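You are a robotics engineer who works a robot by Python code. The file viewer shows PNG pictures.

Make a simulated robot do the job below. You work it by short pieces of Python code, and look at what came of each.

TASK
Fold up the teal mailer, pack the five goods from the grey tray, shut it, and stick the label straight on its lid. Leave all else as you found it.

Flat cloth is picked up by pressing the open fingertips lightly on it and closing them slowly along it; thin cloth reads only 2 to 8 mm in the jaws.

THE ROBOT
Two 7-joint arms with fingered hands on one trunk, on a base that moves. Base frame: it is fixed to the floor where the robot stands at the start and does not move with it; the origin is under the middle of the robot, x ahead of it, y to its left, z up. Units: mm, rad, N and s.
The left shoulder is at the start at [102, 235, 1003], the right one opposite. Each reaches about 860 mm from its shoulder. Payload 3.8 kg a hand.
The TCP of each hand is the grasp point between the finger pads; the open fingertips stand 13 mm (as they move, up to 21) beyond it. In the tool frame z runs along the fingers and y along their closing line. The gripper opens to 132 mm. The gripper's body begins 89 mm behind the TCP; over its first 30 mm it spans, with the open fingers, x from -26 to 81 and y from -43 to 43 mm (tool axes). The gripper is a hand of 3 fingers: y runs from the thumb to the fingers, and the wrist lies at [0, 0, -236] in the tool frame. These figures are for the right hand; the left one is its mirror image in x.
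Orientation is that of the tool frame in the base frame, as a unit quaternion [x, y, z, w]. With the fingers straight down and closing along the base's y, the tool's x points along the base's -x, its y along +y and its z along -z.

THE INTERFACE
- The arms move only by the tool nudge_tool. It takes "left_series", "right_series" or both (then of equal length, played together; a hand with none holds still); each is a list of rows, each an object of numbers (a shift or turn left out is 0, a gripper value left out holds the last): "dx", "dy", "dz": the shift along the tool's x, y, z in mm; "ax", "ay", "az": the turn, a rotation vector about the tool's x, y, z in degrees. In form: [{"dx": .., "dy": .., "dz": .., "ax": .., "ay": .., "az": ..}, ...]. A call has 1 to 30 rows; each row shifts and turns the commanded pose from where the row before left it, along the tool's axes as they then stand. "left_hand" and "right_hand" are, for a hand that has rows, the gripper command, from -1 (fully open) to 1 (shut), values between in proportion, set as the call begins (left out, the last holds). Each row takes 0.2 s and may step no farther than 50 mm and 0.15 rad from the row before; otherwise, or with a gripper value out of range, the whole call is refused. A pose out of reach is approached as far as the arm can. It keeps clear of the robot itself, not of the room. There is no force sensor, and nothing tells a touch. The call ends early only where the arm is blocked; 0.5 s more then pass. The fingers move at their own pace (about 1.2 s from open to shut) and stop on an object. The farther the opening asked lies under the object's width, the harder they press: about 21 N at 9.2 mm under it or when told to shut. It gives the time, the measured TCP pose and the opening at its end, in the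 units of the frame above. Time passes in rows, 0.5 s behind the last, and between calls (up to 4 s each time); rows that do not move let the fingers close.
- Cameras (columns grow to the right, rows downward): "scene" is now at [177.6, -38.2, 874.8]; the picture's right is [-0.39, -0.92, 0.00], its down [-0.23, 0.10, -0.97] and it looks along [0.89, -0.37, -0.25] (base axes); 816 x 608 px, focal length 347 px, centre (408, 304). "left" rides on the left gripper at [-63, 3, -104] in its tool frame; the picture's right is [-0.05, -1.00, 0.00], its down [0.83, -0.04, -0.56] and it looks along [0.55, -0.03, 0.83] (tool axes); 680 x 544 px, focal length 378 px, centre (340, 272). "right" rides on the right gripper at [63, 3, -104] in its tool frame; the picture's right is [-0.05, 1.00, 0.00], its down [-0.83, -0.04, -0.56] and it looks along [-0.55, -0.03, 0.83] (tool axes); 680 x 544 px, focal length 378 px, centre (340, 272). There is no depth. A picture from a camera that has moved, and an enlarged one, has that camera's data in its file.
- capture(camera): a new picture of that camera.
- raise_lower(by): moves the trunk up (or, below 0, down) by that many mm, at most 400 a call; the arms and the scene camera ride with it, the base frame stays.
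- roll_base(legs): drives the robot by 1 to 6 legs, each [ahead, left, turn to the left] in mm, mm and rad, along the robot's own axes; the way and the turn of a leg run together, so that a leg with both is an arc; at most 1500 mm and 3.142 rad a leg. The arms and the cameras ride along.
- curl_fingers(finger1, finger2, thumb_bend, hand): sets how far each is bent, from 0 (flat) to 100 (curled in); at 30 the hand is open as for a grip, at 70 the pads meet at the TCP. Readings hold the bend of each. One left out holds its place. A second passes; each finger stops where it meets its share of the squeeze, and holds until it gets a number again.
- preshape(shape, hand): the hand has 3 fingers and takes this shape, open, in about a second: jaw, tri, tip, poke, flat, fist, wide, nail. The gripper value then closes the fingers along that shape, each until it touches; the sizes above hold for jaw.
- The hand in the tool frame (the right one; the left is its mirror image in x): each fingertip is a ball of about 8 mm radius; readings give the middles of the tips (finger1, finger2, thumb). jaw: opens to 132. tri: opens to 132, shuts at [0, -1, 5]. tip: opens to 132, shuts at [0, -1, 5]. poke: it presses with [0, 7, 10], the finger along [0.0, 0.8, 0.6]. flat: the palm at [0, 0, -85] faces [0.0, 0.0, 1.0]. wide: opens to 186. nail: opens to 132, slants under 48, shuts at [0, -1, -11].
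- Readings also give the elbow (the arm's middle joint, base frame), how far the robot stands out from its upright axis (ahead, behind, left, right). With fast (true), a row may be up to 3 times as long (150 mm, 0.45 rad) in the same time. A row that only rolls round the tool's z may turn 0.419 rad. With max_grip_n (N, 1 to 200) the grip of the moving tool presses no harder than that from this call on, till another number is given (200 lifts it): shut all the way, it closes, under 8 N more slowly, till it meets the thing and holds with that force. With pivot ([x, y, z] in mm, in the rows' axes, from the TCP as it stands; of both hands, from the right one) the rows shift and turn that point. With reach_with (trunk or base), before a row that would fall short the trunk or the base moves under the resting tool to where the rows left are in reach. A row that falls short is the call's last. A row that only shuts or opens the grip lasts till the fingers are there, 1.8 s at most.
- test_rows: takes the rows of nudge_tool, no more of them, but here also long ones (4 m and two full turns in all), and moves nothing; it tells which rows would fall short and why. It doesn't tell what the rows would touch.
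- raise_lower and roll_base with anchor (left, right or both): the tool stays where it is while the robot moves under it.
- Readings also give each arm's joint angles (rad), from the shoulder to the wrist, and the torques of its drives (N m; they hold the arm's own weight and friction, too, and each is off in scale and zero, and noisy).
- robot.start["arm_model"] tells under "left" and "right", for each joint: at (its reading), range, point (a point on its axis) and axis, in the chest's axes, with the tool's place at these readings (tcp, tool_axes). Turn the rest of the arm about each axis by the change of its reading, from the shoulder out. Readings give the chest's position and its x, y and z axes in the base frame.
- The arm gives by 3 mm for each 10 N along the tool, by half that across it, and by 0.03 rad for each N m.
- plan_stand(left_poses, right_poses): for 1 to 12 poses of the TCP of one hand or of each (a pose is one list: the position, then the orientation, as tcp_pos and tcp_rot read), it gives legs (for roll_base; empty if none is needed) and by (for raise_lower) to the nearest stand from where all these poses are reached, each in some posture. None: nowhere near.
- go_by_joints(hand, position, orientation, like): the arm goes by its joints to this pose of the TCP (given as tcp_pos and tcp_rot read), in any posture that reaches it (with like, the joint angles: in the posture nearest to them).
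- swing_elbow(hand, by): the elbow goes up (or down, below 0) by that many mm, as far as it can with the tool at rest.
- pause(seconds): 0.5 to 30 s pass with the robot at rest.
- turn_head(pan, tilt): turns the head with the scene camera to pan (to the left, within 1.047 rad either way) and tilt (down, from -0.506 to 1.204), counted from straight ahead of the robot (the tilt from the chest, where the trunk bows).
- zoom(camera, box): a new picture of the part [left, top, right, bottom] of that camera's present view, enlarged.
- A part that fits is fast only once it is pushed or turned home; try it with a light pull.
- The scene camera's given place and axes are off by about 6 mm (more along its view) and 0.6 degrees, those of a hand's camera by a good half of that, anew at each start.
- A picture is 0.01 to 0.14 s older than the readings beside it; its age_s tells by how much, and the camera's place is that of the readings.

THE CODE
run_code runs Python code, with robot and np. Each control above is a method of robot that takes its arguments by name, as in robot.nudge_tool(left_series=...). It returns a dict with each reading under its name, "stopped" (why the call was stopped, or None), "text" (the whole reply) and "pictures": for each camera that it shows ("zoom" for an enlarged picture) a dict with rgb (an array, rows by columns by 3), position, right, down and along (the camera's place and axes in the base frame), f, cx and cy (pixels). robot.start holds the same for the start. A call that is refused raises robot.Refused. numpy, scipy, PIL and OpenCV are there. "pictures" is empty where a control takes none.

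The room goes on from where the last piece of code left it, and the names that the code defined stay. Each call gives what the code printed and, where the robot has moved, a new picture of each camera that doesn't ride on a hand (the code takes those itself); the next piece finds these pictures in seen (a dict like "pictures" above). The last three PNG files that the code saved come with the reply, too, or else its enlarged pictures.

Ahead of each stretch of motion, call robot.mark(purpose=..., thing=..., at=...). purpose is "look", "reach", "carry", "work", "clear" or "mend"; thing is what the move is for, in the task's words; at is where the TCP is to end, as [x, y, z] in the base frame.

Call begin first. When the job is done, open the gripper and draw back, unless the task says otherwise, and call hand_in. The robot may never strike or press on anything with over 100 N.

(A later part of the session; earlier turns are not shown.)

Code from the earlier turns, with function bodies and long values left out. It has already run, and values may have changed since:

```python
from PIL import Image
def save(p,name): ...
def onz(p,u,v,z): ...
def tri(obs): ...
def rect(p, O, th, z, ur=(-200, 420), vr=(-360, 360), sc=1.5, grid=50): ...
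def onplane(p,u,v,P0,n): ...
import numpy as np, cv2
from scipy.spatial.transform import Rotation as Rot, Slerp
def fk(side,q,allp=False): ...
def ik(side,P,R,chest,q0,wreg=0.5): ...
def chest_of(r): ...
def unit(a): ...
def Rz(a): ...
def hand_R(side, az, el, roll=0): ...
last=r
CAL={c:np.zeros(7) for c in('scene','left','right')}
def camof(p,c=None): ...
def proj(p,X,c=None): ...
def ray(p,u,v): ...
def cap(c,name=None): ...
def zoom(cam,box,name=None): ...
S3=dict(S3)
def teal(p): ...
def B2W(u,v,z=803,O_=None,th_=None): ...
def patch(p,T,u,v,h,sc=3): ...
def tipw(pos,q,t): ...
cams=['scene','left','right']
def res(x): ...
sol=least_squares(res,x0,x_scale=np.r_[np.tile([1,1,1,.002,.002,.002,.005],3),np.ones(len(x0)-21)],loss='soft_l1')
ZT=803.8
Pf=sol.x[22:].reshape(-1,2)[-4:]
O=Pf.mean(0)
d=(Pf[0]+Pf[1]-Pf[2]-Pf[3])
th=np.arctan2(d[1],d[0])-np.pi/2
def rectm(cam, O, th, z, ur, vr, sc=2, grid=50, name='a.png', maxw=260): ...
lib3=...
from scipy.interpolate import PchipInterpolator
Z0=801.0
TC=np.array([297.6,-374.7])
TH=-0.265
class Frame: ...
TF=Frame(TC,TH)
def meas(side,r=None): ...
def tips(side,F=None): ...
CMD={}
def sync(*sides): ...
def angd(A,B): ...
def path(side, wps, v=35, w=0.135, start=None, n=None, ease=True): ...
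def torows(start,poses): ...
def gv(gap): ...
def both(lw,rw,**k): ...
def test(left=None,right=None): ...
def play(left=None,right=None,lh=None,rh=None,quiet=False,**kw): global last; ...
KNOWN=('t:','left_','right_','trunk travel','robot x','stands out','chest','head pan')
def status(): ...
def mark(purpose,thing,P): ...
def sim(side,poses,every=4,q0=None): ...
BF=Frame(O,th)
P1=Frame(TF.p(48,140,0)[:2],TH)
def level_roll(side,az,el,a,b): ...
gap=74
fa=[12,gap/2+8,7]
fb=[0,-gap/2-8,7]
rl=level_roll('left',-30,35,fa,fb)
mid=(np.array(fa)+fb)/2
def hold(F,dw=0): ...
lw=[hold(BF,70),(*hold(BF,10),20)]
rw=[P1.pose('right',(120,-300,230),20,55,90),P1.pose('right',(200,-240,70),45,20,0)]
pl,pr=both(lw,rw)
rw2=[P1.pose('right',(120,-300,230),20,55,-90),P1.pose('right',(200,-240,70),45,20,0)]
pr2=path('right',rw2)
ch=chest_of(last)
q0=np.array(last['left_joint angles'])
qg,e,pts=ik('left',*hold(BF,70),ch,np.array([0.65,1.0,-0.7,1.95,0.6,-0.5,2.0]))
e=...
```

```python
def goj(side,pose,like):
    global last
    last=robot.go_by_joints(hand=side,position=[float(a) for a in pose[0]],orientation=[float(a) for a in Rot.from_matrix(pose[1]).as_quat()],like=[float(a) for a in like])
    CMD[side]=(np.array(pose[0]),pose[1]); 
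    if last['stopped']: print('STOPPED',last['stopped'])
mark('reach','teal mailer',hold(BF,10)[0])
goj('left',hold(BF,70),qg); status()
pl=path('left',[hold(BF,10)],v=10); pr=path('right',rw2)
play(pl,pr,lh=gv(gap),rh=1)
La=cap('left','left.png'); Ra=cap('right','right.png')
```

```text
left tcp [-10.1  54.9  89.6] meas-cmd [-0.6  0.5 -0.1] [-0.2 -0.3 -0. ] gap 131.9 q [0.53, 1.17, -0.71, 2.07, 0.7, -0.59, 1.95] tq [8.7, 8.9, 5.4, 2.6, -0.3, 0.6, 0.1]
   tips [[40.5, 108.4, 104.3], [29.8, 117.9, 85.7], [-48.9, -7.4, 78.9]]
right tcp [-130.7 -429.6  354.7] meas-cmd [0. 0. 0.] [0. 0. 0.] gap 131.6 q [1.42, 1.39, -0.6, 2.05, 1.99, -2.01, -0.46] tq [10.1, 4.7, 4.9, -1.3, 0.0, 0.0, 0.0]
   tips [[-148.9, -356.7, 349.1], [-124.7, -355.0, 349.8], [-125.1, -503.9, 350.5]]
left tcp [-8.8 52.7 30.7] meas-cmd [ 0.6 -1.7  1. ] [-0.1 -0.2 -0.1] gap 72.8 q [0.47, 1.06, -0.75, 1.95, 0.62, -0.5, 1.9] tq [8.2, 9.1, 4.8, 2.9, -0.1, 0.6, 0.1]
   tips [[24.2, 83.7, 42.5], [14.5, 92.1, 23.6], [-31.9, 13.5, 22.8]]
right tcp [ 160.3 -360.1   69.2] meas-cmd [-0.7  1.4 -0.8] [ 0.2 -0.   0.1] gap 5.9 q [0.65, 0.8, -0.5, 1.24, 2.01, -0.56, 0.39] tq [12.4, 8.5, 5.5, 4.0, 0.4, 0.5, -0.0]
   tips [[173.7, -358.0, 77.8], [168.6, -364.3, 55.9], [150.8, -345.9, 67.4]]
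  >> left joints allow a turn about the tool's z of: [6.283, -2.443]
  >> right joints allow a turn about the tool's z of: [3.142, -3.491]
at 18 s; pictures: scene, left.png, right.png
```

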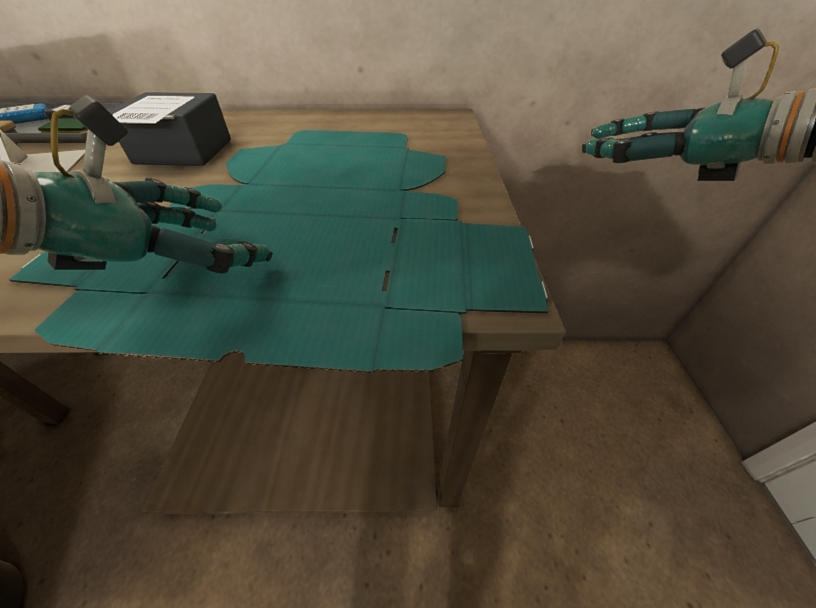

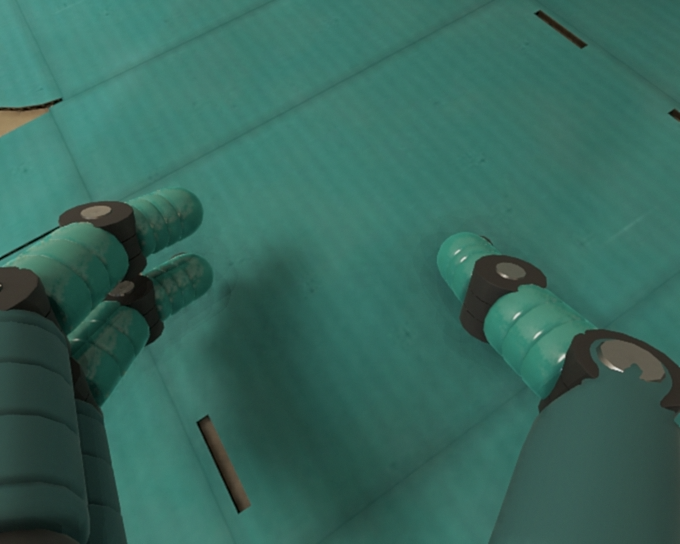

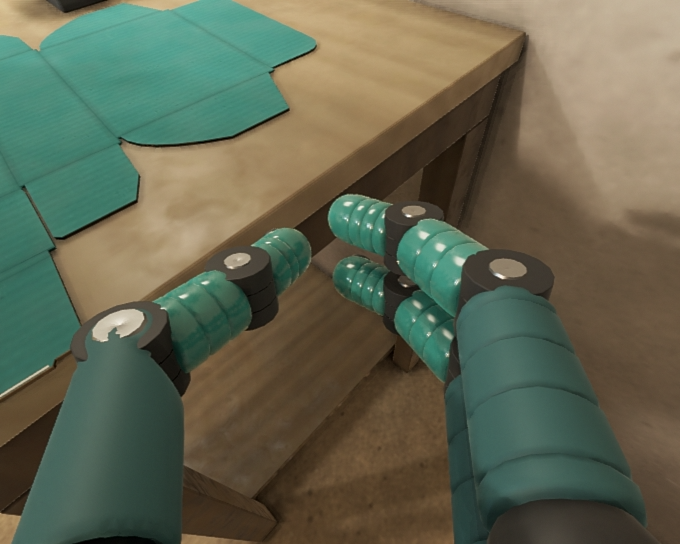

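```python
za=zoom('scene',[570,15,816,198],'z1.png'); zb=zoom('scene',[0,85,290,301],'z2.png')
print(last['right_fingertips'],last['left_fingertips'],last['right_bend'],last['left_bend'])
def totool(side,p,u,v,ax,val):
    P,R=meas(side); n=R[:,ax]; X=onplane(p,u,v,P+n*val,n); return R.T@(X-P)
for n,(u,v,x) in dict(f1dip=(413,211,22),f1pip=(508,268,23),thdip=(237,260,10),thpip=(118,325,11)).items(): print(n,totool('right',Ra,u,v,0,x))
for n,(u,v,x) in dict(f1dip=(95,211,-22),thdip=(510,270,-10),thpip=(632,360,-11)).items(): print(n,totool('left',La,u,v,0,x))
```

```text
[[11.6, 8.8, 6.7], [-11.8, 9.0, 6.5], [-0.1, -16.5, 5.0]] [[-11.2, 45.3, 4.0], [11.6, 44.6, 4.4], [0.6, -46.0, 4.3]] [69.0, 69.0, 66.0] [48.0, 48.0, 48.0]
f1dip [ 22.   22.1 -11. ]
f1pip [ 23.   35.9 -42.4]
thdip [ 10.  -28.3 -12.7]
thpip [ 11.  -49.  -40.8]
f1dip [-22.   50.3 -22.6]
thdip [-10.  -45.4 -20.4]
thpip [-11.  -55.6 -50.7]
at 18 s; pictures: z1.png, z2.png
```

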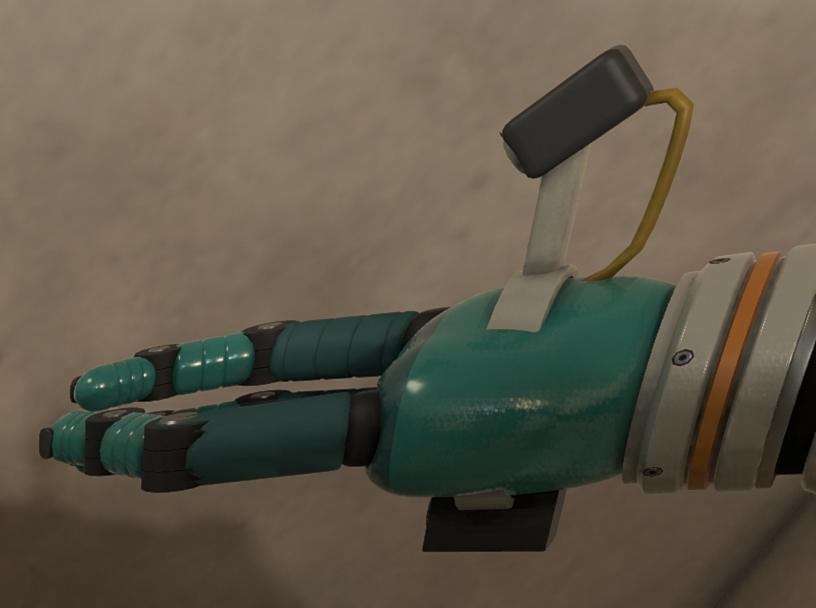

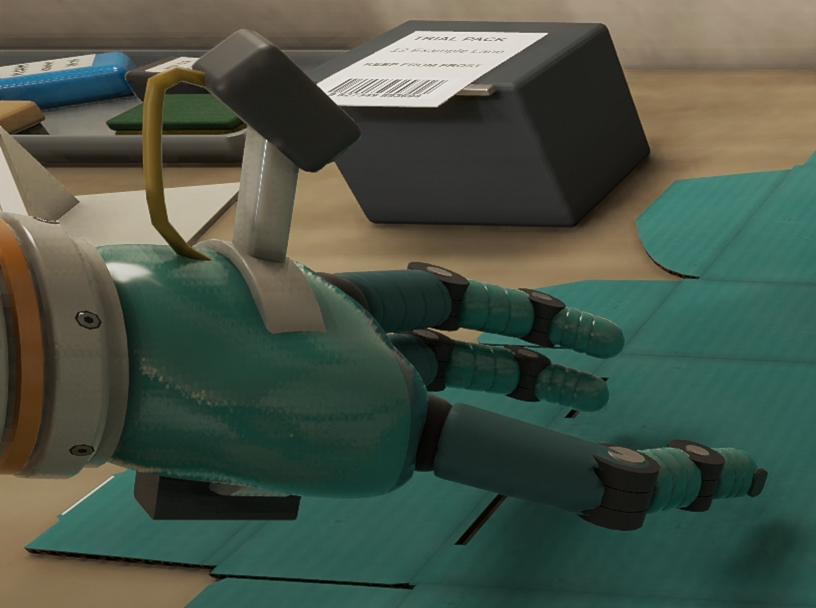

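```python
def lerpF(A,B,s): return Frame(A.O[:2]*(1-s)+B.O[:2]*s,A.th*(1-s)+B.th*s)
mark('reach','teal mailer',hold(BF,-5)[0])
play(path('left',[hold(BF,-5)],v=7))
mark('carry','teal mailer',hold(P1,-5)[0])
Fm=lerpF(BF,P1,0.4)
play(path('left',[hold(Fm,-5)],v=15))
Sa=cap('scene'); Image.fromarray(rect(Sa,Fm.O,Fm.th,ZT)).save('a.png')
```

```text
left tcp [-10.9  52.9  19.2] meas-cmd [-1.5 -1.5  4.5] [-0.7 -0.2 -0.3] gap 72.2 q [0.46, 1.05, -0.76, 1.92, 0.61, -0.46, 1.88] tq [6.1, 8.5, 1.6, 1.7, -0.0, -0.6, -0.1]
   tips [[22.2, 83.9, 30.7], [12.5, 92.1, 11.7], [-33.9, 14.6, 12.5]]
right tcp [ 159.4 -361.    70.5] meas-cmd [-1.6  0.5  0.5] [ 0.2 -0.2 -0. ] gap 0.1 q [0.65, 0.8, -0.5, 1.24, 2.0, -0.56, 0.39] tq [12.2, 7.8, 5.3, 3.5, 0.4, 0.4, -0.0]
   tips [[165.0, -355.7, 80.3], [159.7, -362.4, 58.5], [158.1, -357.6, 70.3]]
  >> left joints allow a turn about the tool's z of: [6.283, -2.443]
left tcp [-32.9   0.4  19.6] meas-cmd [1.2 1.5 4.9] [-0.8 -0.2 -0. ] gap 76.4 q [0.38, 0.89, -0.7, 2.04, 0.37, -0.68, 2.0] tq [3.7, 6.0, 0.2, 2.6, 0.3, -0.2, -0.2]
   tips [[-0.9, 32.7, 31.0], [-10.9, 40.5, 12.0], [-55.2, -41.0, 12.4]]
right tcp [ 159.8 -361.    70.8] meas-cmd [-1.2  0.5  0.8] [ 0.2 -0.2 -0. ] gap 0.1 q [0.65, 0.81, -0.5, 1.25, 2.0, -0.56, 0.39] tq [12.7, 8.7, 5.3, 3.4, 0.4, 0.4, 0.0]
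   tips [[165.4, -355.7, 80.6], [160.2, -362.5, 58.8], [158.5, -357.6, 70.6]]
  >> left joints allow a turn about the tool's z of: [6.283, -2.094]
at 21 s; pictures: scene, a.png
```

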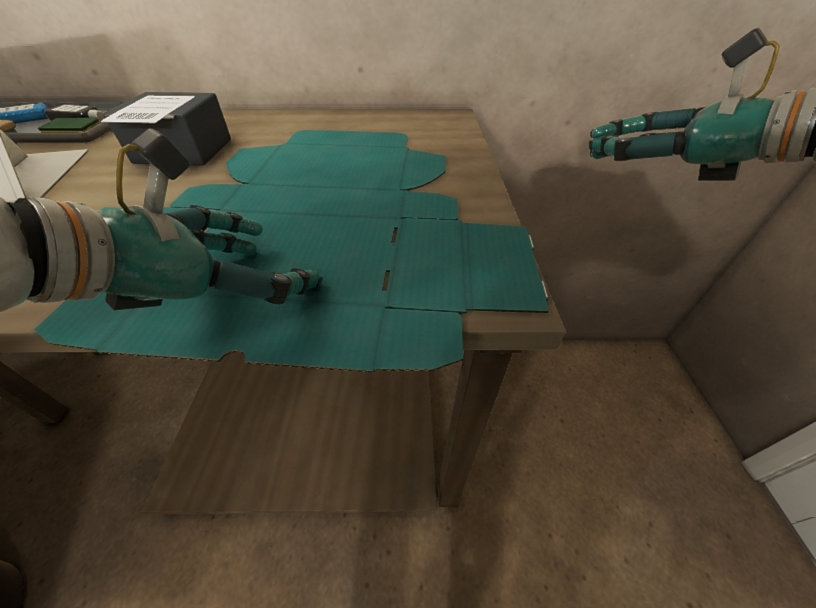

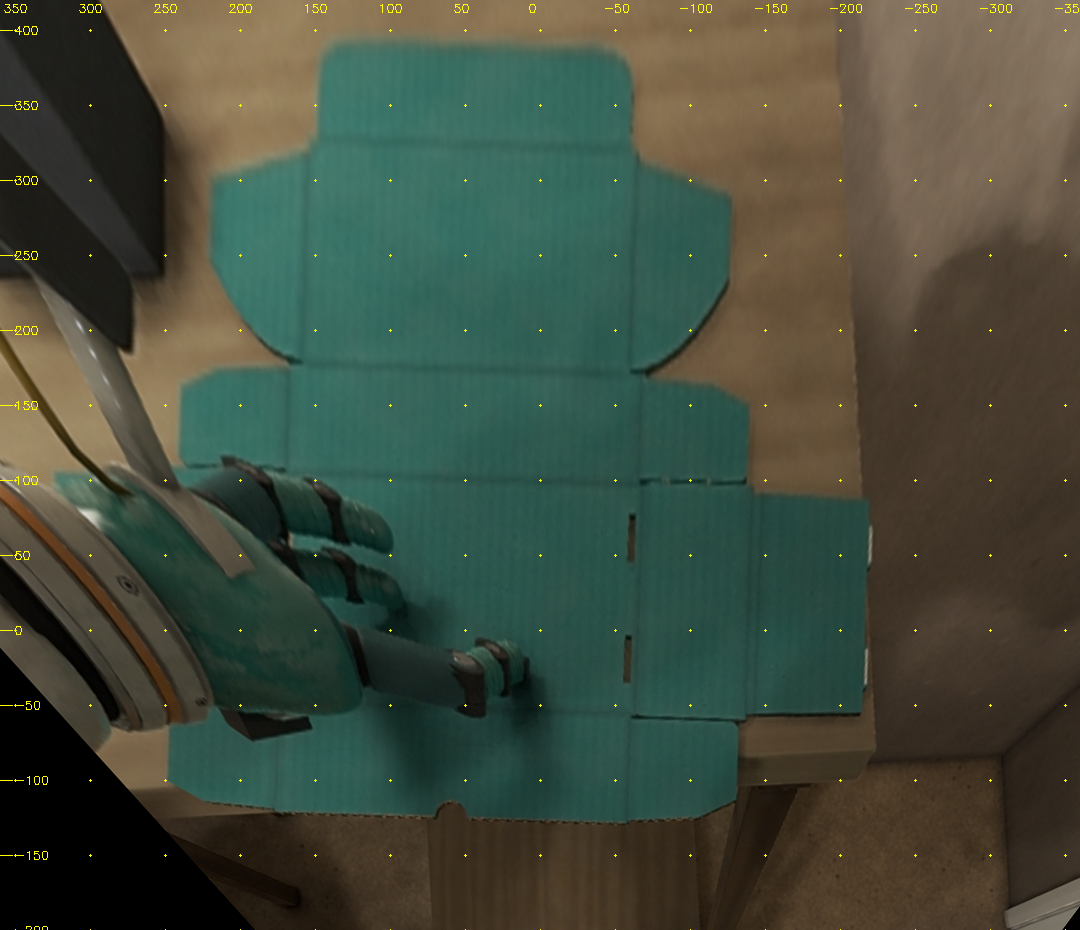

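```python
def pinchF(F,back=0,dw=0): 
    return F.pose('right',(-131-back*np.cos(np.radians(55)),-98-back*np.sin(np.radians(55)),3+dw),55,3,-90)
rw=[BF.pose('right',(-20,-330,95),48,18,-35),BF.pose('right',(-160,-235,45),54,8,-80),(*pinchF(BF,62),30),(*pinchF(BF,0),15)]
pr=path('right',rw); print(len(pr))
drag=path('right',[pinchF(P1)],v=15,start=pr[-1])
sim('right',pr+drag,4); test(right=pr+drag)
```

```text
20
0 [0.6, 0.86, -0.51, 1.37, 1.97, -0.51, 0.42] err 0.0 elbow [-284. -624.  198.] wrist [  -3. -529.  155.]
4 [0.25, 1.07, -0.49, 1.98, 1.34, -0.24, 0.66] err 0.0 elbow [-379. -688.  215.] wrist [-146. -506.  169.]
8 [-0.04, 0.95, -0.5, 2.2, 0.84, -0.13, 0.4] err 0.0 elbow [-461. -677.  179.] wrist [-253. -468.  128.]
12 [-0.06, 0.75, -0.73, 2.1, 0.48, 0.03, 0.04] err 0.0 elbow [-482. -630.  130.] wrist [-303. -401.   59.]
16 [0.04, 0.48, -0.83, 1.87, 0.35, 0.08, -0.1] err 0.0 elbow [-464. -553.   82.] wrist [-293. -317.   15.]
20 [0.11, 0.43, -0.83, 1.8, 0.36, 0.06, -0.09] err 0.0 elbow [-440. -535.   76.] wrist [-268. -299.   15.]
24 [0.08, 0.62, -0.86, 1.88, 0.39, 0.15, -0.03] err 0.0 elbow [-444. -591.  103.] wrist [-280. -356.   15.]
28 [0.05, 0.81, -0.88, 1.92, 0.41, 0.28, 0.02] err 0.0 elbow [-447. -639.  138.] wrist [-292. -414.   15.]
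31 [0.03, 0.91, -0.89, 1.93, 0.41, 0.37, 0.06] err 0.0 elbow [-449. -663.  162.] wrist [-300. -450.   15.]
right_series every row is in reach
right fingertips at the last pose, as now bent (base frame): [[224.0, -301.0, 806.0], [239.0, -319.0, 806.0], [231.0, -311.0, 802.0]]
at 21 s; pictures: scene
```

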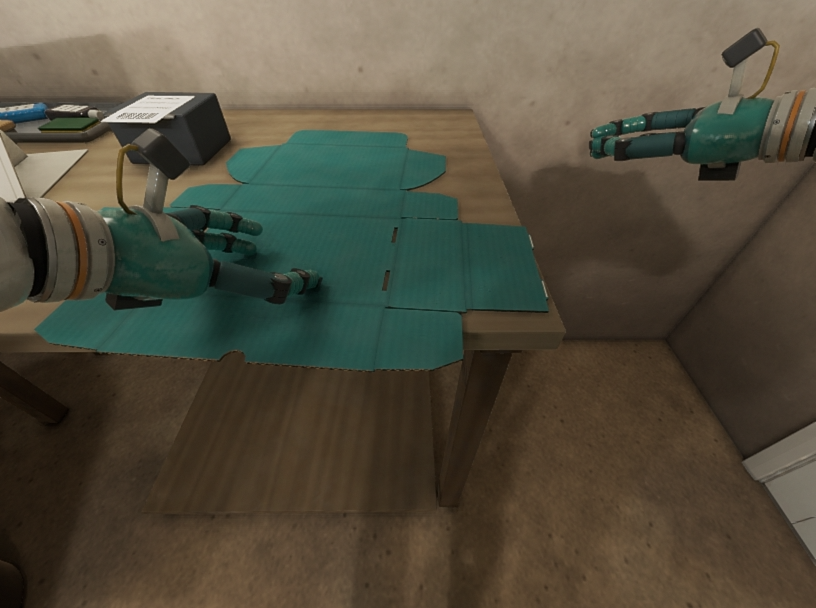

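```python
rw[1]=BF.pose('right',(-172,-235,42),54,8,-80)
pr=path('right',rw)
pl=path('left',[hold(Fm,22)],v=10)
mark('reach','teal mailer',pr[-1][0])
play(pl,pr,rh=gv(44))
Ra=cap('right','right.png')
```

```text
left tcp [-35.   -2.   42.2] meas-cmd [-0.9 -0.9  0.5] [-0.   0.1  0.1] gap 75.3 q [0.4, 0.91, -0.68, 2.1, 0.41, -0.75, 2.0] tq [8.0, 7.2, 4.6, 4.2, -0.4, 0.6, 0.1]
   tips [[-3.0, 30.2, 53.8], [-13.2, 38.2, 35.0], [-57.2, -43.4, 34.6]]
right tcp [-130.8  -96.3    3. ] meas-cmd [0.2 1.7 0. ] [ 0.2  0.  -0. ] gap 43.1 q [0.12, 0.4, -0.83, 1.78, 0.26, 0.06, 0.0] tq [4.3, -0.1, 1.8, 6.2, -0.0, 1.0, 0.0]
   tips [[-135.9, -84.2, 32.8], [-117.1, -98.5, 33.2], [-128.3, -94.3, -28.6]]
  >> left joints allow a turn about the tool's z of: [6.283, -2.094]
  >> right joints allow a turn about the tool's z of: [4.014, -4.538]
at 25 s; pictures: scene, right.png
```

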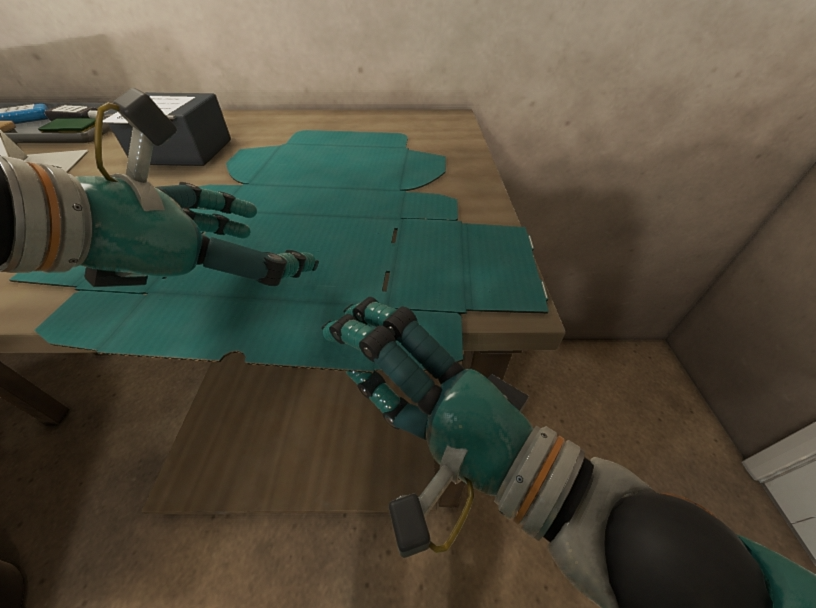

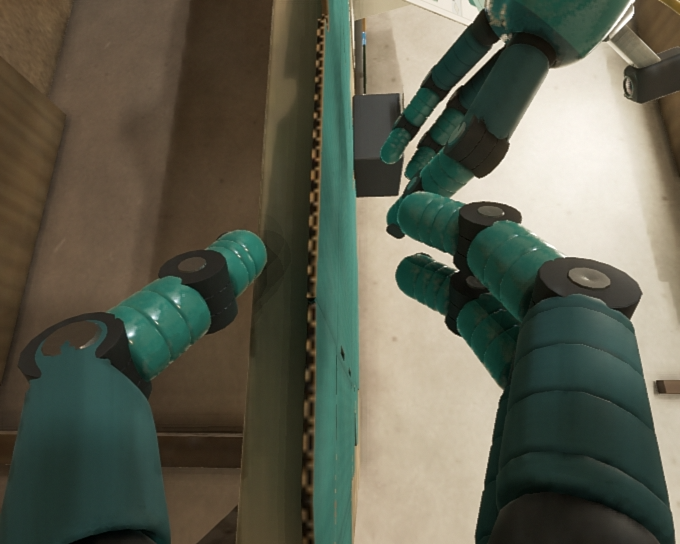

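```python
mark('carry','teal mailer',pinchF(P1)[0])
play(right=[CMD['right']]*3,rh=1)
pl,pr=both([hold(P1,22)],[pinchF(P1)],v=16)
play(pl,pr)
Sa=cap('scene'); Image.fromarray(rect(Sa,P1.O,P1.th,ZT)).save('a.png')
```

```text
left tcp [-34.9  -2.   42.2] meas-cmd [-0.8 -0.9  0.5] [-0.   0.1  0.1] gap 75.3 q [0.4, 0.91, -0.68, 2.1, 0.41, -0.75, 2.0] tq [8.0, 7.0, 4.4, 4.0, -0.3, 0.6, 0.1]
   tips [[-2.9, 30.2, 53.8], [-13.1, 38.2, 35.0], [-57.1, -43.4, 34.6]]
right tcp [-130.8  -96.7    2.5] meas-cmd [ 0.2  1.3 -0.5] [ 0.2  0.  -0. ] gap 0.1 q [0.12, 0.41, -0.83, 1.78, 0.26, 0.06, 0.0] tq [5.3, -0.4, 1.5, 5.9, 0.0, 1.1, 0.0]
   tips [[-137.9, -87.1, 8.2], [-118.4, -100.2, 8.0], [-128.6, -93.7, -7.4]]
  >> right joints allow a turn about the tool's z of: [4.014, -4.538]
left tcp [-71.1 -83.9  41.2] meas-cmd [-0.   0.7 -0.5] [-0.2  0.  -0.2] gap 75.3 q [0.36, 0.64, -0.76, 2.21, 0.11, -1.02, 2.08] tq [6.6, 4.2, 3.4, 4.2, -0.4, 0.6, 0.1]
   tips [[-40.5, -50.4, 52.8], [-50.9, -42.9, 34.0], [-91.5, -126.2, 33.7]]
right tcp [-181.3 -248.6    3.2] meas-cmd [-1.2 -2.4  0.2] [0.2 0.2 0.1] gap 0.6 q [0.01, 0.9, -0.86, 1.93, 0.32, 0.37, 0.14] tq [2.9, 5.3, 2.9, 4.9, 0.0, 1.0, 0.0]
   tips [[-188.5, -238.7, 8.9], [-168.8, -251.1, 8.6], [-179.4, -245.4, -6.7]]
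  >> left joints allow a turn about the tool's z of: [6.283, -1.745]
  >> right joints allow a turn about the tool's z of: [3.491, -4.363]
at 31 s; pictures: scene, a.png
```

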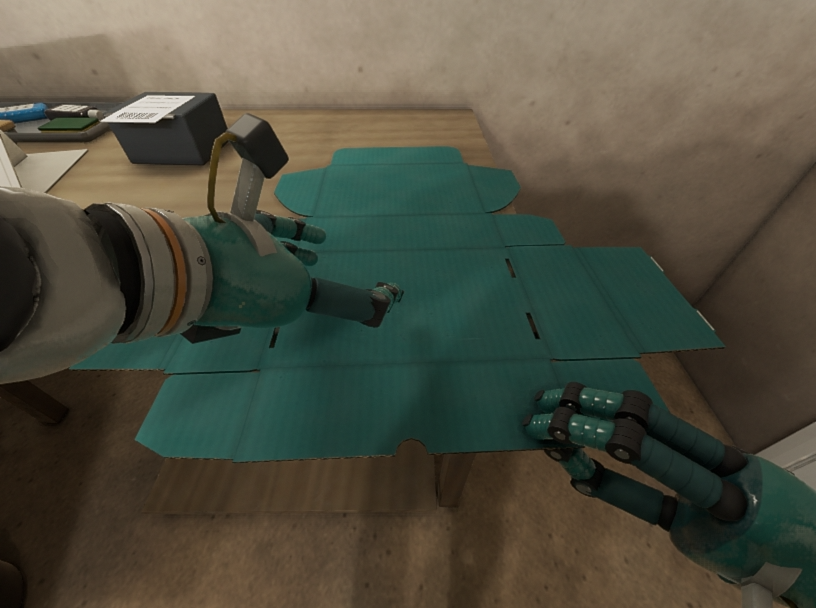

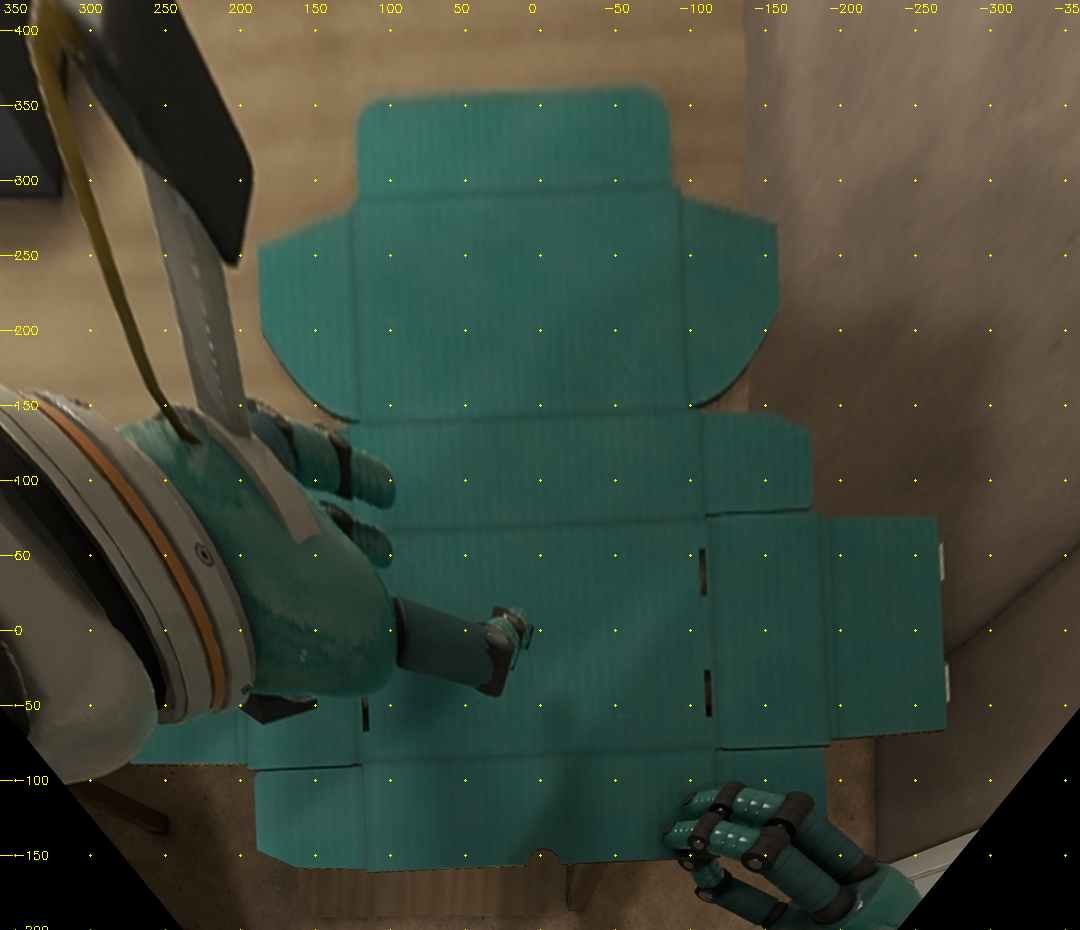

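```python
P,R_=CMD['right']
mark('carry','teal mailer',P+P1.R@np.array([2,-2,0]))
play(path('left',[hold(P1,12)],v=5),path('right',[(P+P1.R@np.array([2,-2,0]),Rz(-0.055)@R_)],w=0.025),quiet=True)
Sa=cap('scene'); Image.fromarray(rect(Sa,P1.O,P1.th,ZT)).save('a.png')
```

```text
at 32 s; pictures: scene, a.png
```

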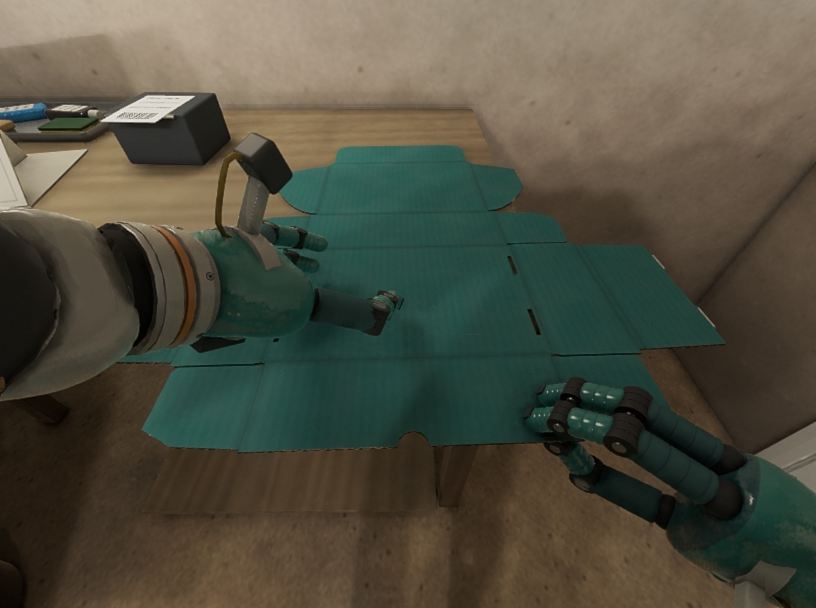

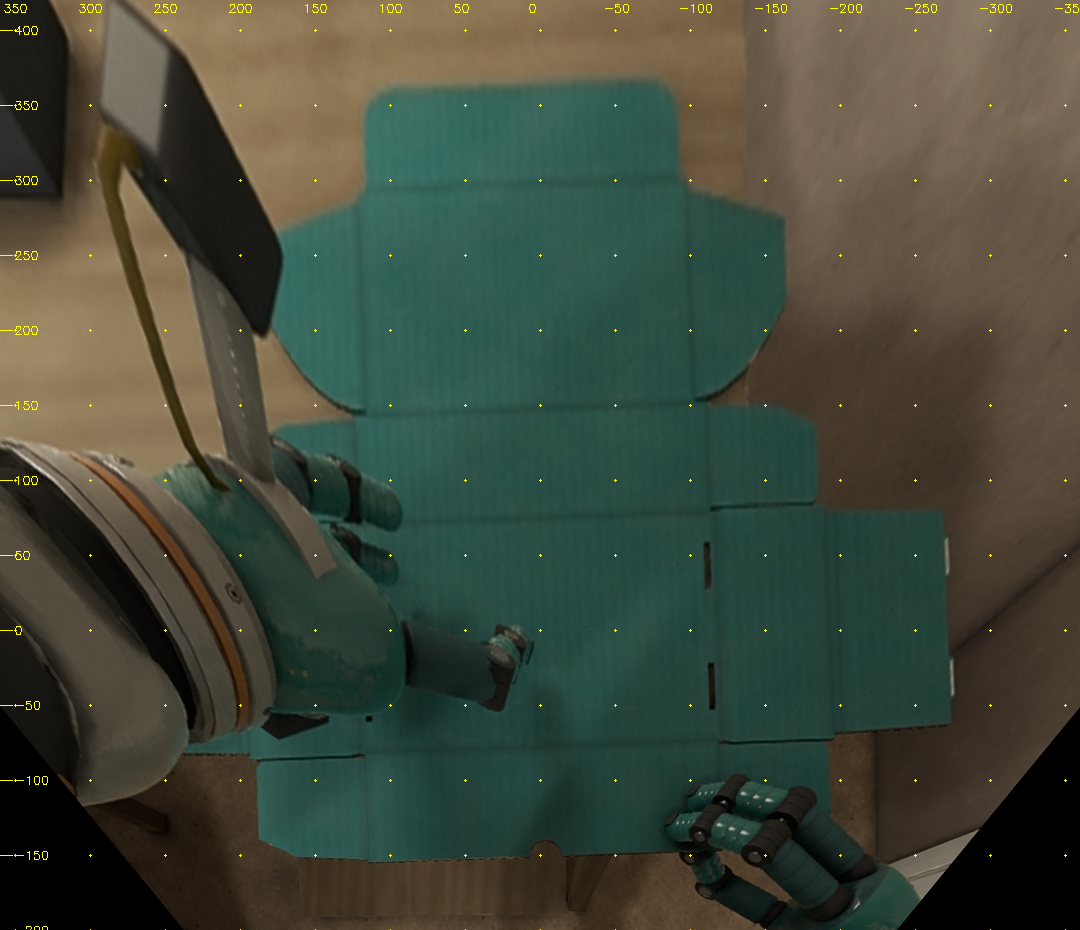

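```python
BF=Frame(P1.p(-0.9,1.4,0)[:2],P1.th+0.034)
def lidpose(alpha,r,v,beta,gam,off=0,gap=50,side='right',hinge=(76.5,1.4)):
    # finger pads lie on the outer face of a panel raised by alpha about the back crease
    a,b,g=np.radians([alpha,beta,gam]); rad=np.array([np.cos(a),0,np.sin(a)]); nin=np.array([-np.sin(a),0,np.cos(a)]); V=np.array([0,1.,0])
    z=np.cos(g)*(np.cos(b)*rad+np.sin(b)*V)-np.sin(g)*nin; y=unit(-nin-(-nin@z)*z); R=np.c_[np.cross(y,z),y,z]
    tip=np.array([hinge[0],0,hinge[1]])+r*rad+v*V-nin*(1.4+8+off)
    return BF.p(tip-R@np.array([0,gap/2+8,4.5])),BF.R@R
P,R_=CMD['right']
rw=[(P+BF.R@np.array([-42,-25,0]),R_,18),BF.pose('right',(-165,-190,85),50,15,-65),BF.pose('right',(0,-225,135),48,20,0),
    BF.pose('right',(170,-225,90),50,18,65),(*lidpose(0,150,-205,50,15,14),30),(*lidpose(0,160,-163,50,15,8),15)]
pr=path('right',rw); print(len(pr))
arc=[lidpose(0,160,-163,50,15),lidpose(10,160,-158,52,15),lidpose(20,156,-135,57,15),lidpose(32,150,-112,65,16),lidpose(45,143,-105,73,16),lidpose(60,138,-105,82,14),lidpose(75,135,-105,90,12),lidpose(90,135,-105,97,10),lidpose(105,135,-105,100,8)]
pa=path('right',arc,v=20,start=pr[-1]); print(len(pa))
sim('right',pr+pa,4); test(right=pr+pa)
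for t in([12,33,4.5],[-12,33,4.5]): print(P1.inv(pr[-1][0]+pr[-1][1]@t))
```

```text
31
18
0 [-0.08, 0.87, -0.8, 1.96, 0.32, 0.34, 0.09] err 0.0 elbow [-481. -469.  155.] wrist [-295. -281.   15.]
4 [-0.22, 1.1, -0.69, 2.17, 0.48, 0.29, 0.23] err 0.0 elbow [-505. -515.  222.] wrist [-324. -329.   72.]
8 [-0.26, 1.46, -0.49, 2.35, 0.88, 0.23, 0.66] err 0.0 elbow [-473. -557.  331.] wrist [-294. -380.  169.]
12 [0.21, 1.56, -0.73, 2.24, 1.05, 0.17, 1.28] err 0.0 elbow [-402. -560.  355.] wrist [-209. -389.  204.]
16 [0.89, 1.51, -1.32, 2.01, 0.92, 0.22, 2.12] err 0.0 elbow [-321. -544.  377.] wrist [-120. -394.  214.]
20 [1.23, 1.31, -1.69, 1.66, 0.84, 0.41, 2.85] err 0.0 elbow [-245. -508.  377.] wrist [ -35. -402.  192.]
24 [1.54, 0.94, -2.31, 1.36, 1.57, 0.76, 2.98] err 27.2 elbow [-150. -416.  385.] wrist [  14. -369.  140.]
28 [1.18, 0.83, -1.69, 1.19, 1.57, 0.39, 2.98] err 58.1 elbow [-166. -408.  285.] wrist [  35. -301.   91.]
32 [1.27, 0.81, -1.82, 1.21, 1.57, 0.55, 2.98] err 46.0 elbow [-153. -398.  303.] wrist [  39. -291.  100.]
36 [1.51, 0.67, -2.34, 1.11, 1.57, 1.07, 2.98] err 19.8 elbow [-119. -348.  344.] wrist [  55. -302.  105.]
40 [1.6, 0.66, -2.52, 1.12, 1.41, 1.32, 2.71] err 0.0 elbow [-112. -339.  370.] wrist [  63. -324.  128.]
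44 [1.7, 0.77, -2.55, 1.36, 1.22, 1.28, 2.16] err 0.0 elbow [-121. -363.  411.] wrist [  32. -334.  156.]
48 [1.72, 0.88, -2.53, 1.61, 1.16, 1.15, 1.56] err 0.0 elbow [-137. -392.  428.] wrist [ -24. -335.  156.]
right_series right hand would fall short: row 15, 16, 17, 18, 19, 20, 21, 22, 23, 24 (row 15: joint 3, 7 at its end (1 is at the shoulder); short by 12.0 mm and 0.07 rad; another posture of the arm reaches the last pose; with reach_with the robot looks for a place from which the rows are in reach)
right fingertips at the last pose, as now bent (base frame): [[379.0, -353.0, 939.0], [385.0, -359.0, 916.0], [369.0, -351.0, 924.0]]
[ 250.5 -160.9  -16. ]
[ 231.6 -146.1  -16. ]
at 32 s; pictures: scene
```

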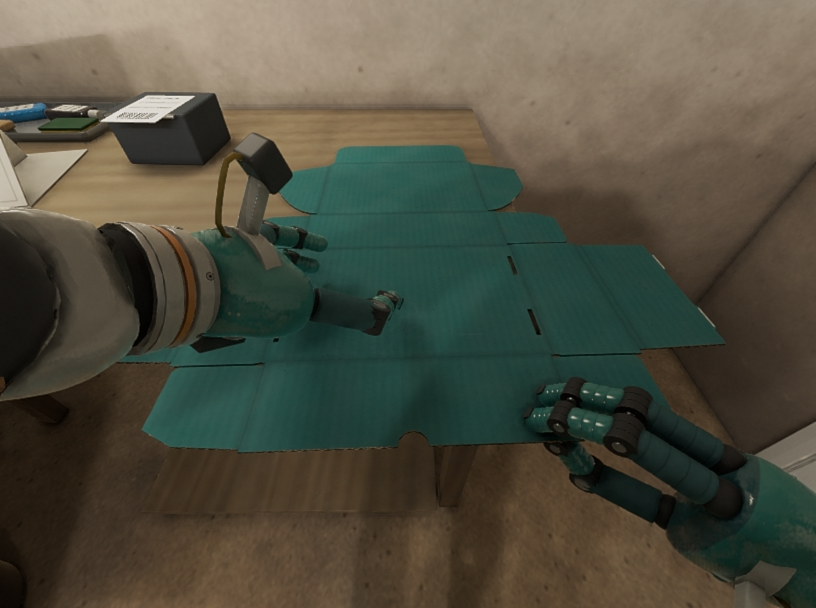

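```python
def handpts(side,gap):
    s=1 if side=='right' else -1; g=gap/2+8; k=37+gap*0.2
    pts=[(12,g,5),(-12,g,5),(0,-g,5),(22,k+10,-46),(-22,k+10,-46),(0,-k-10,-46),(s*60,0,-98),(s*95,0,-140),(-s*45,0,-110),(-s*45,0,-150),(0,46,-110),(0,-46,-110),(0,0,-236)]
    return np.array(pts,float)
def jpath(side,q0,q1,gap=50,n=9):
    ch=chest_of(last)
    for s in np.linspace(0,1,n):
        P,R_=fk(side,q0+(q1-q0)*s); X=BF.inv(ch[1]@P+ch[0]+handpts(side,gap)@(ch[1]@R_).T); i=X[:,2].argmin()
        print('tcp',BF.inv(ch[1]@P+ch[0]).round(0),'lowest',X[i].round(0),'wrist',X[-1].round(0))
rwA=[(P+BF.R@np.array([-42,-25,0]),R_,18),BF.pose('right',(-150,-190,110),50,15,-65)]
prA=path('right',rwA); qA=sim('right',prA,10)
over=lidpose(0,135,-225,50,18,-60)
qB,e,_=ik('right',*over,chest_of(last),np.array([0.7,0.8,-0.5,1.3,2.0,-0.55,2.0])); print([round(float(a),2) for a in qB],e)
jpath('right',qA,qB)
prB=path('right',[(*lidpose(0,150,-207,50,15,10),25),(*lidpose(0,160,-166,50,15,8),15)],start=over)
arc[0]=lidpose(0,160,-166,50,15); pa=path('right',arc,v=20,start=prB[-1])
sim('right',prB+pa,3,q0=qB)
```

```text
0 [-0.08, 0.87, -0.8, 1.96, 0.32, 0.34, 0.09] err 0.0 elbow [-481. -469.  155.] wrist [-295. -281.   15.]
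7 [-0.28, 1.39, -0.45, 2.38, 0.75, 0.16, 0.48] err 0.0 elbow [-484. -552.  311.] wrist [-297. -365.  171.]
[0.77, 0.71, -0.46, 1.05, 2.07, -0.75, 1.8] 0.0018261882057786247
tcp [-150. -190.  110.] lowest [-206. -219.   72.] wrist [-297. -365.  171.]
tcp [ -83. -236.   76.] lowest [-150. -248.   49.] wrist [-250. -384.  153.]
tcp [ -23. -275.   50.] lowest [ -41. -255.   31.] wrist [-201. -400.  141.]
tcp [  29. -303.   32.] lowest [  13. -276.   21.] wrist [-153. -413.  134.]
tcp [  75. -315.   22.] lowest [  91. -344.    8.] wrist [-105. -421.  131.]
tcp [ 117. -311.   20.] lowest [ 124. -337.   -3.] wrist [ -58. -423.  132.]
tcp [ 154. -292.   29.] lowest [ 154. -310.   -2.] wrist [ -13. -420.  137.]
tcp [ 187. -261.   50.] lowest [ 139. -307.   13.] wrist [  31. -409.  145.]
tcp [ 215. -220.   85.] lowest [ 159. -253.   45.] wrist [  71. -392.  158.]
0 [0.77, 0.67, -0.44, 0.97, 2.09, -0.77, 1.72] err 0.0 elbow [-221. -402.  193.] wrist [  73. -392.  139.]
3 [0.85, 0.48, -0.36, 0.6, 2.16, -0.87, 1.4] err 0.0 elbow [-193. -346.  184.] wrist [  84. -375.   76.]
6 [0.87, 0.43, -0.38, 0.63, 2.14, -0.8, 1.43] err 0.0 elbow [-188. -330.  182.] wrist [  93. -338.   78.]
9 [0.79, 0.44, -0.31, 0.81, 2.16, -0.81, 1.27] err 0.0 elbow [-207. -340.  167.] wrist [  83. -333.   90.]
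12 [0.75, 0.42, -0.27, 0.93, 2.16, -0.9, 1.02] err 0.0 elbow [-216. -337.  157.] wrist [  78. -315.  103.]
15 [0.71, 0.45, -0.25, 1.07, 2.14, -1.03, 0.76] err 0.0 elbow [-229. -350.  151.] wrist [  67. -320.  122.]
18 [0.65, 0.5, -0.24, 1.21, 2.1, -1.15, 0.49] err 0.0 elbow [-245. -368.  147.] wrist [  52. -331.  142.]
21 [0.55, 0.56, -0.22, 1.43, 2.02, -1.17, 0.25] err 0.0 elbow [-275. -390.  139.] wrist [  18. -335.  162.]
24 [0.42, 0.56, -0.19, 1.6, 1.95, -1.16, -0.02] err 0.0 elbow [-314. -398.  123.] wrist [ -24. -335.  156.]
at 32 s; pictures: none, as the robot has not moved
```

```python
def jway(side,q0,q1,n=6,bump=(0,0,0)):
    ch=chest_of(last); out=[]
    for s in np.linspace(0,1,n+1)[1:]:
        P_,R2=fk(side,q0+(q1-q0)*s); out.append((ch[1]@P_+ch[0]+BF.R@np.array(bump,float)*np.sin(np.pi*s),ch[1]@R2))
    return out
rw=rwA+jway('right',qA,qB,6,(0,0,70))+[(*lidpose(0,150,-207,50,15,10),25),(*lidpose(0,160,-166,50,15,8),15)]
pr=path('right',rw); print(len(pr)); pa=path('right',arc,v=20,start=pr[-1])
sim('right',pr,3); test(right=pr); test(right=pr+pa)
```

```text
34
0 [-0.08, 0.87, -0.8, 1.96, 0.32, 0.35, 0.09] err 0.0 elbow [-481. -469.  155.] wrist [-296. -281.   15.]
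3 [-0.18, 0.99, -0.75, 2.07, 0.38, 0.35, 0.14] err 0.0 elbow [-504. -494.  190.] wrist [-324. -310.   38.]
6 [-0.29, 1.39, -0.44, 2.38, 0.75, 0.15, 0.49] err 0.0 elbow [-485. -552.  311.] wrist [-297. -366.  172.]
9 [-0.17, 1.31, -0.32, 2.24, 1.0, -0.05, 0.73] err 0.0 elbow [-468. -547.  287.] wrist [-236. -389.  183.]
12 [-0.02, 1.21, -0.26, 2.09, 1.15, -0.26, 0.98] err 0.0 elbow [-441. -538.  256.] wrist [-178. -408.  195.]
15 [0.15, 1.11, -0.26, 1.92, 1.27, -0.43, 1.23] err 0.0 elbow [-402. -524.  229.] wrist [-122. -422.  200.]
18 [0.32, 1.0, -0.28, 1.74, 1.37, -0.56, 1.48] err 0.0 elbow [-358. -501.  206.] wrist [ -70. -423.  198.]
21 [0.47, 0.88, -0.29, 1.52, 1.53, -0.66, 1.63] err 0.0 elbow [-313. -473.  190.] wrist [ -18. -424.  189.]
24 [0.61, 0.74, -0.29, 1.29, 1.69, -0.75, 1.77] err 0.0 elbow [-268. -435.  180.] wrist [  31. -411.  174.]
27 [0.74, 0.6, -0.26, 1.04, 1.84, -0.85, 1.85] err 0.0 elbow [-226. -391.  179.] wrist [  72. -391.  156.]
30 [0.83, 0.43, -0.16, 0.6, 1.95, -0.93, 1.44] err 0.0 elbow [-195. -336.  177.] wrist [  84. -376.   76.]
33 [0.85, 0.38, -0.19, 0.63, 1.92, -0.86, 1.47] err 0.0 elbow [-190. -319.  175.] wrist [  93. -338.   78.]
right_series every row is in reach
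right fingertips at the last pose, as now bent (base frame): [[586.0, -472.0, 812.0], [571.0, -453.0, 811.0], [582.0, -460.0, 826.0]]
right_series every row is in reach
right fingertips at the last pose, as now bent (base frame): [[379.0, -353.0, 940.0], [385.0, -359.0, 917.0], [369.0, -351.0, 924.0]]
at 32 s; pictures: scene
```

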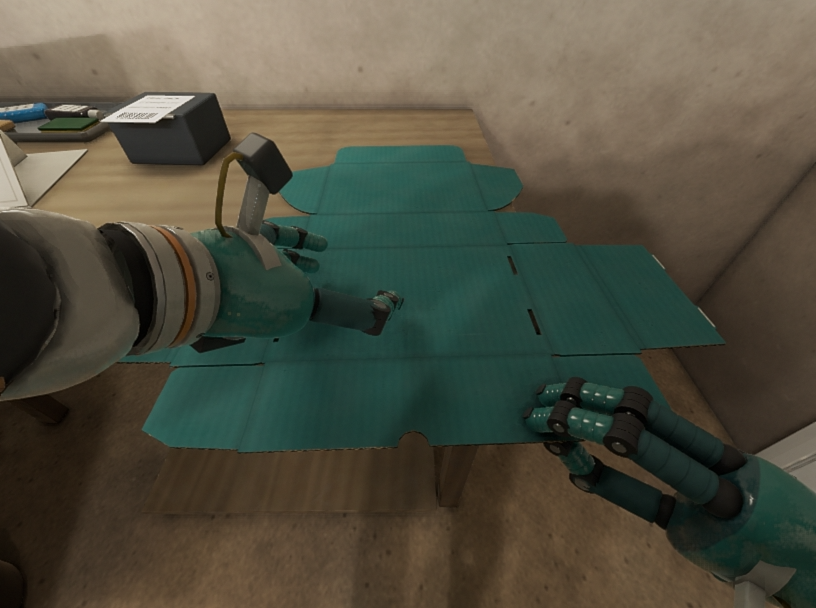

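```python
pl=path('left',[hold(BF,-7)],v=8)
mark('reach','lid of the teal mailer',pr[-1][0])
play(pl,[CMD['right']]*2+pr,rh=gv(50))
Ra=cap('right','right.png')
```

```text
left tcp [-11.1  52.7  20.5] meas-cmd [-1.7 -1.7  7.8] [-0.9 -0.2 -0.4] gap 75.7 q [0.31, 0.62, -0.77, 2.16, 0.03, -0.96, 2.11] tq [2.7, 5.5, -0.3, 1.0, 0.5, -0.9, -0.3]
   tips [[22.1, 83.8, 31.8], [12.4, 91.9, 12.9], [-33.9, 12.9, 12.7]]
right tcp [ 241.3 -164.1   15.5] meas-cmd [ 2.1 -1.4 -1.5] [-0.1  0.  -0.3] gap 49.6 q [0.87, 0.36, -0.16, 0.58, 1.91, -0.87, 1.45] tq [15.7, 2.2, 0.3, 5.8, 0.7, -0.9, 0.1]
   tips [[248.4, -174.8, -16.4], [230.1, -158.6, -17.7], [249.9, -154.4, 47.6]]
  >> left joints allow a turn about the tool's z of: [6.283, -1.745]
  >> right joints allow a turn about the tool's z of: [1.571, -4.363]
at 41 s; pictures: scene, right.png
```

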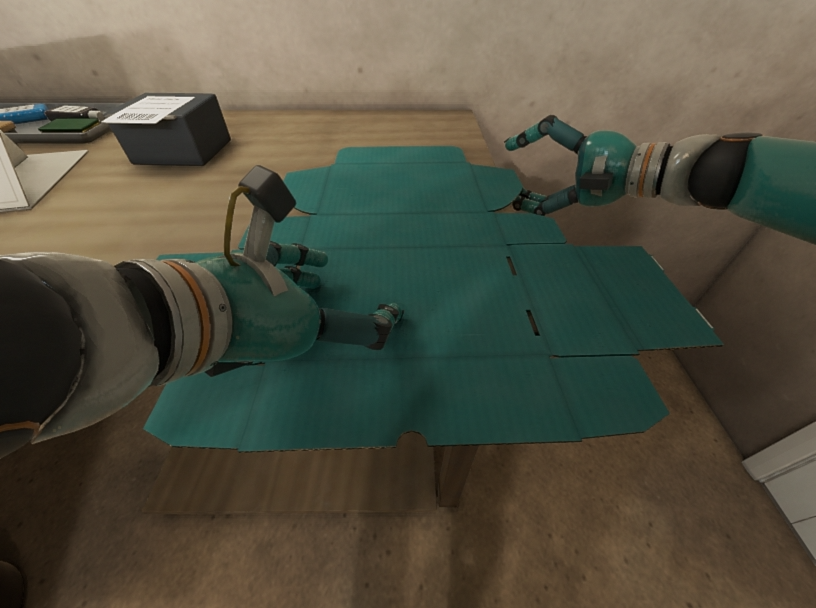

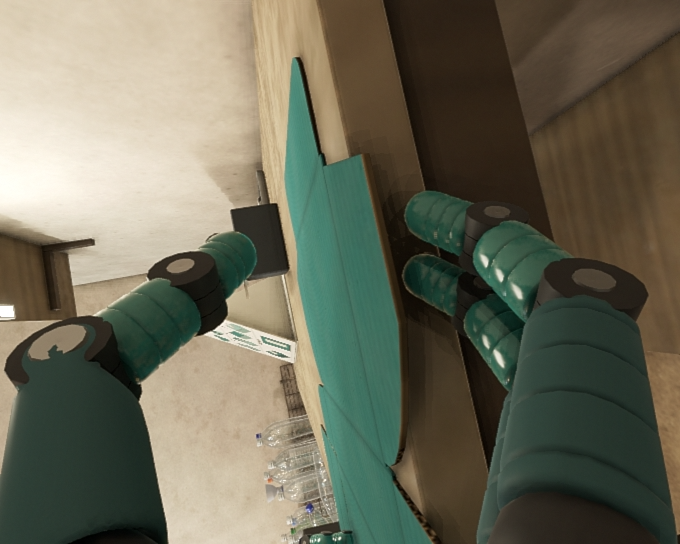

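```python
arc1=[lidpose(2,160,-165,50,15),lidpose(8,160,-156,52,15),lidpose(18,156,-137,57,15),lidpose(32,150,-112,65,16),lidpose(45,143,-105,73,16)]
pa=path('right',arc1,v=17)
mark('work','back wall and lid of the teal mailer',pa[-1][0])
play(right=pa)
Ra=cap('right','right.png')
```

```text
left tcp [-10.3  54.5  20.3] meas-cmd [-0.9 -0.   7.6] [-0.3 -0.8 -0. ] gap 74.4 q [0.31, 0.61, -0.78, 2.17, 0.0, -0.98, 2.11] tq [1.1, 4.6, -0.5, 0.2, 0.9, -1.2, 0.0]
   tips [[22.5, 85.6, 32.3], [13.0, 93.8, 13.3], [-33.0, 15.3, 13.6]]
right tcp [ 163.7 -102.2  118.1] meas-cmd [ 1.8 -1.7 -2.1] [ 0.5 -0.5 -0.2] gap 51.2 q [0.71, 0.36, -0.1, 1.02, 1.99, -1.1, 0.82] tq [15.5, 2.6, 1.8, 6.3, 1.3, -0.6, -0.0]
   tips [[194.9, -109.4, 101.1], [178.4, -101.8, 85.8], [144.0, -89.5, 143.6]]
  >> right joints allow a turn about the tool's z of: [2.269, -3.84]
at 43 s; pictures: scene, right.png
```

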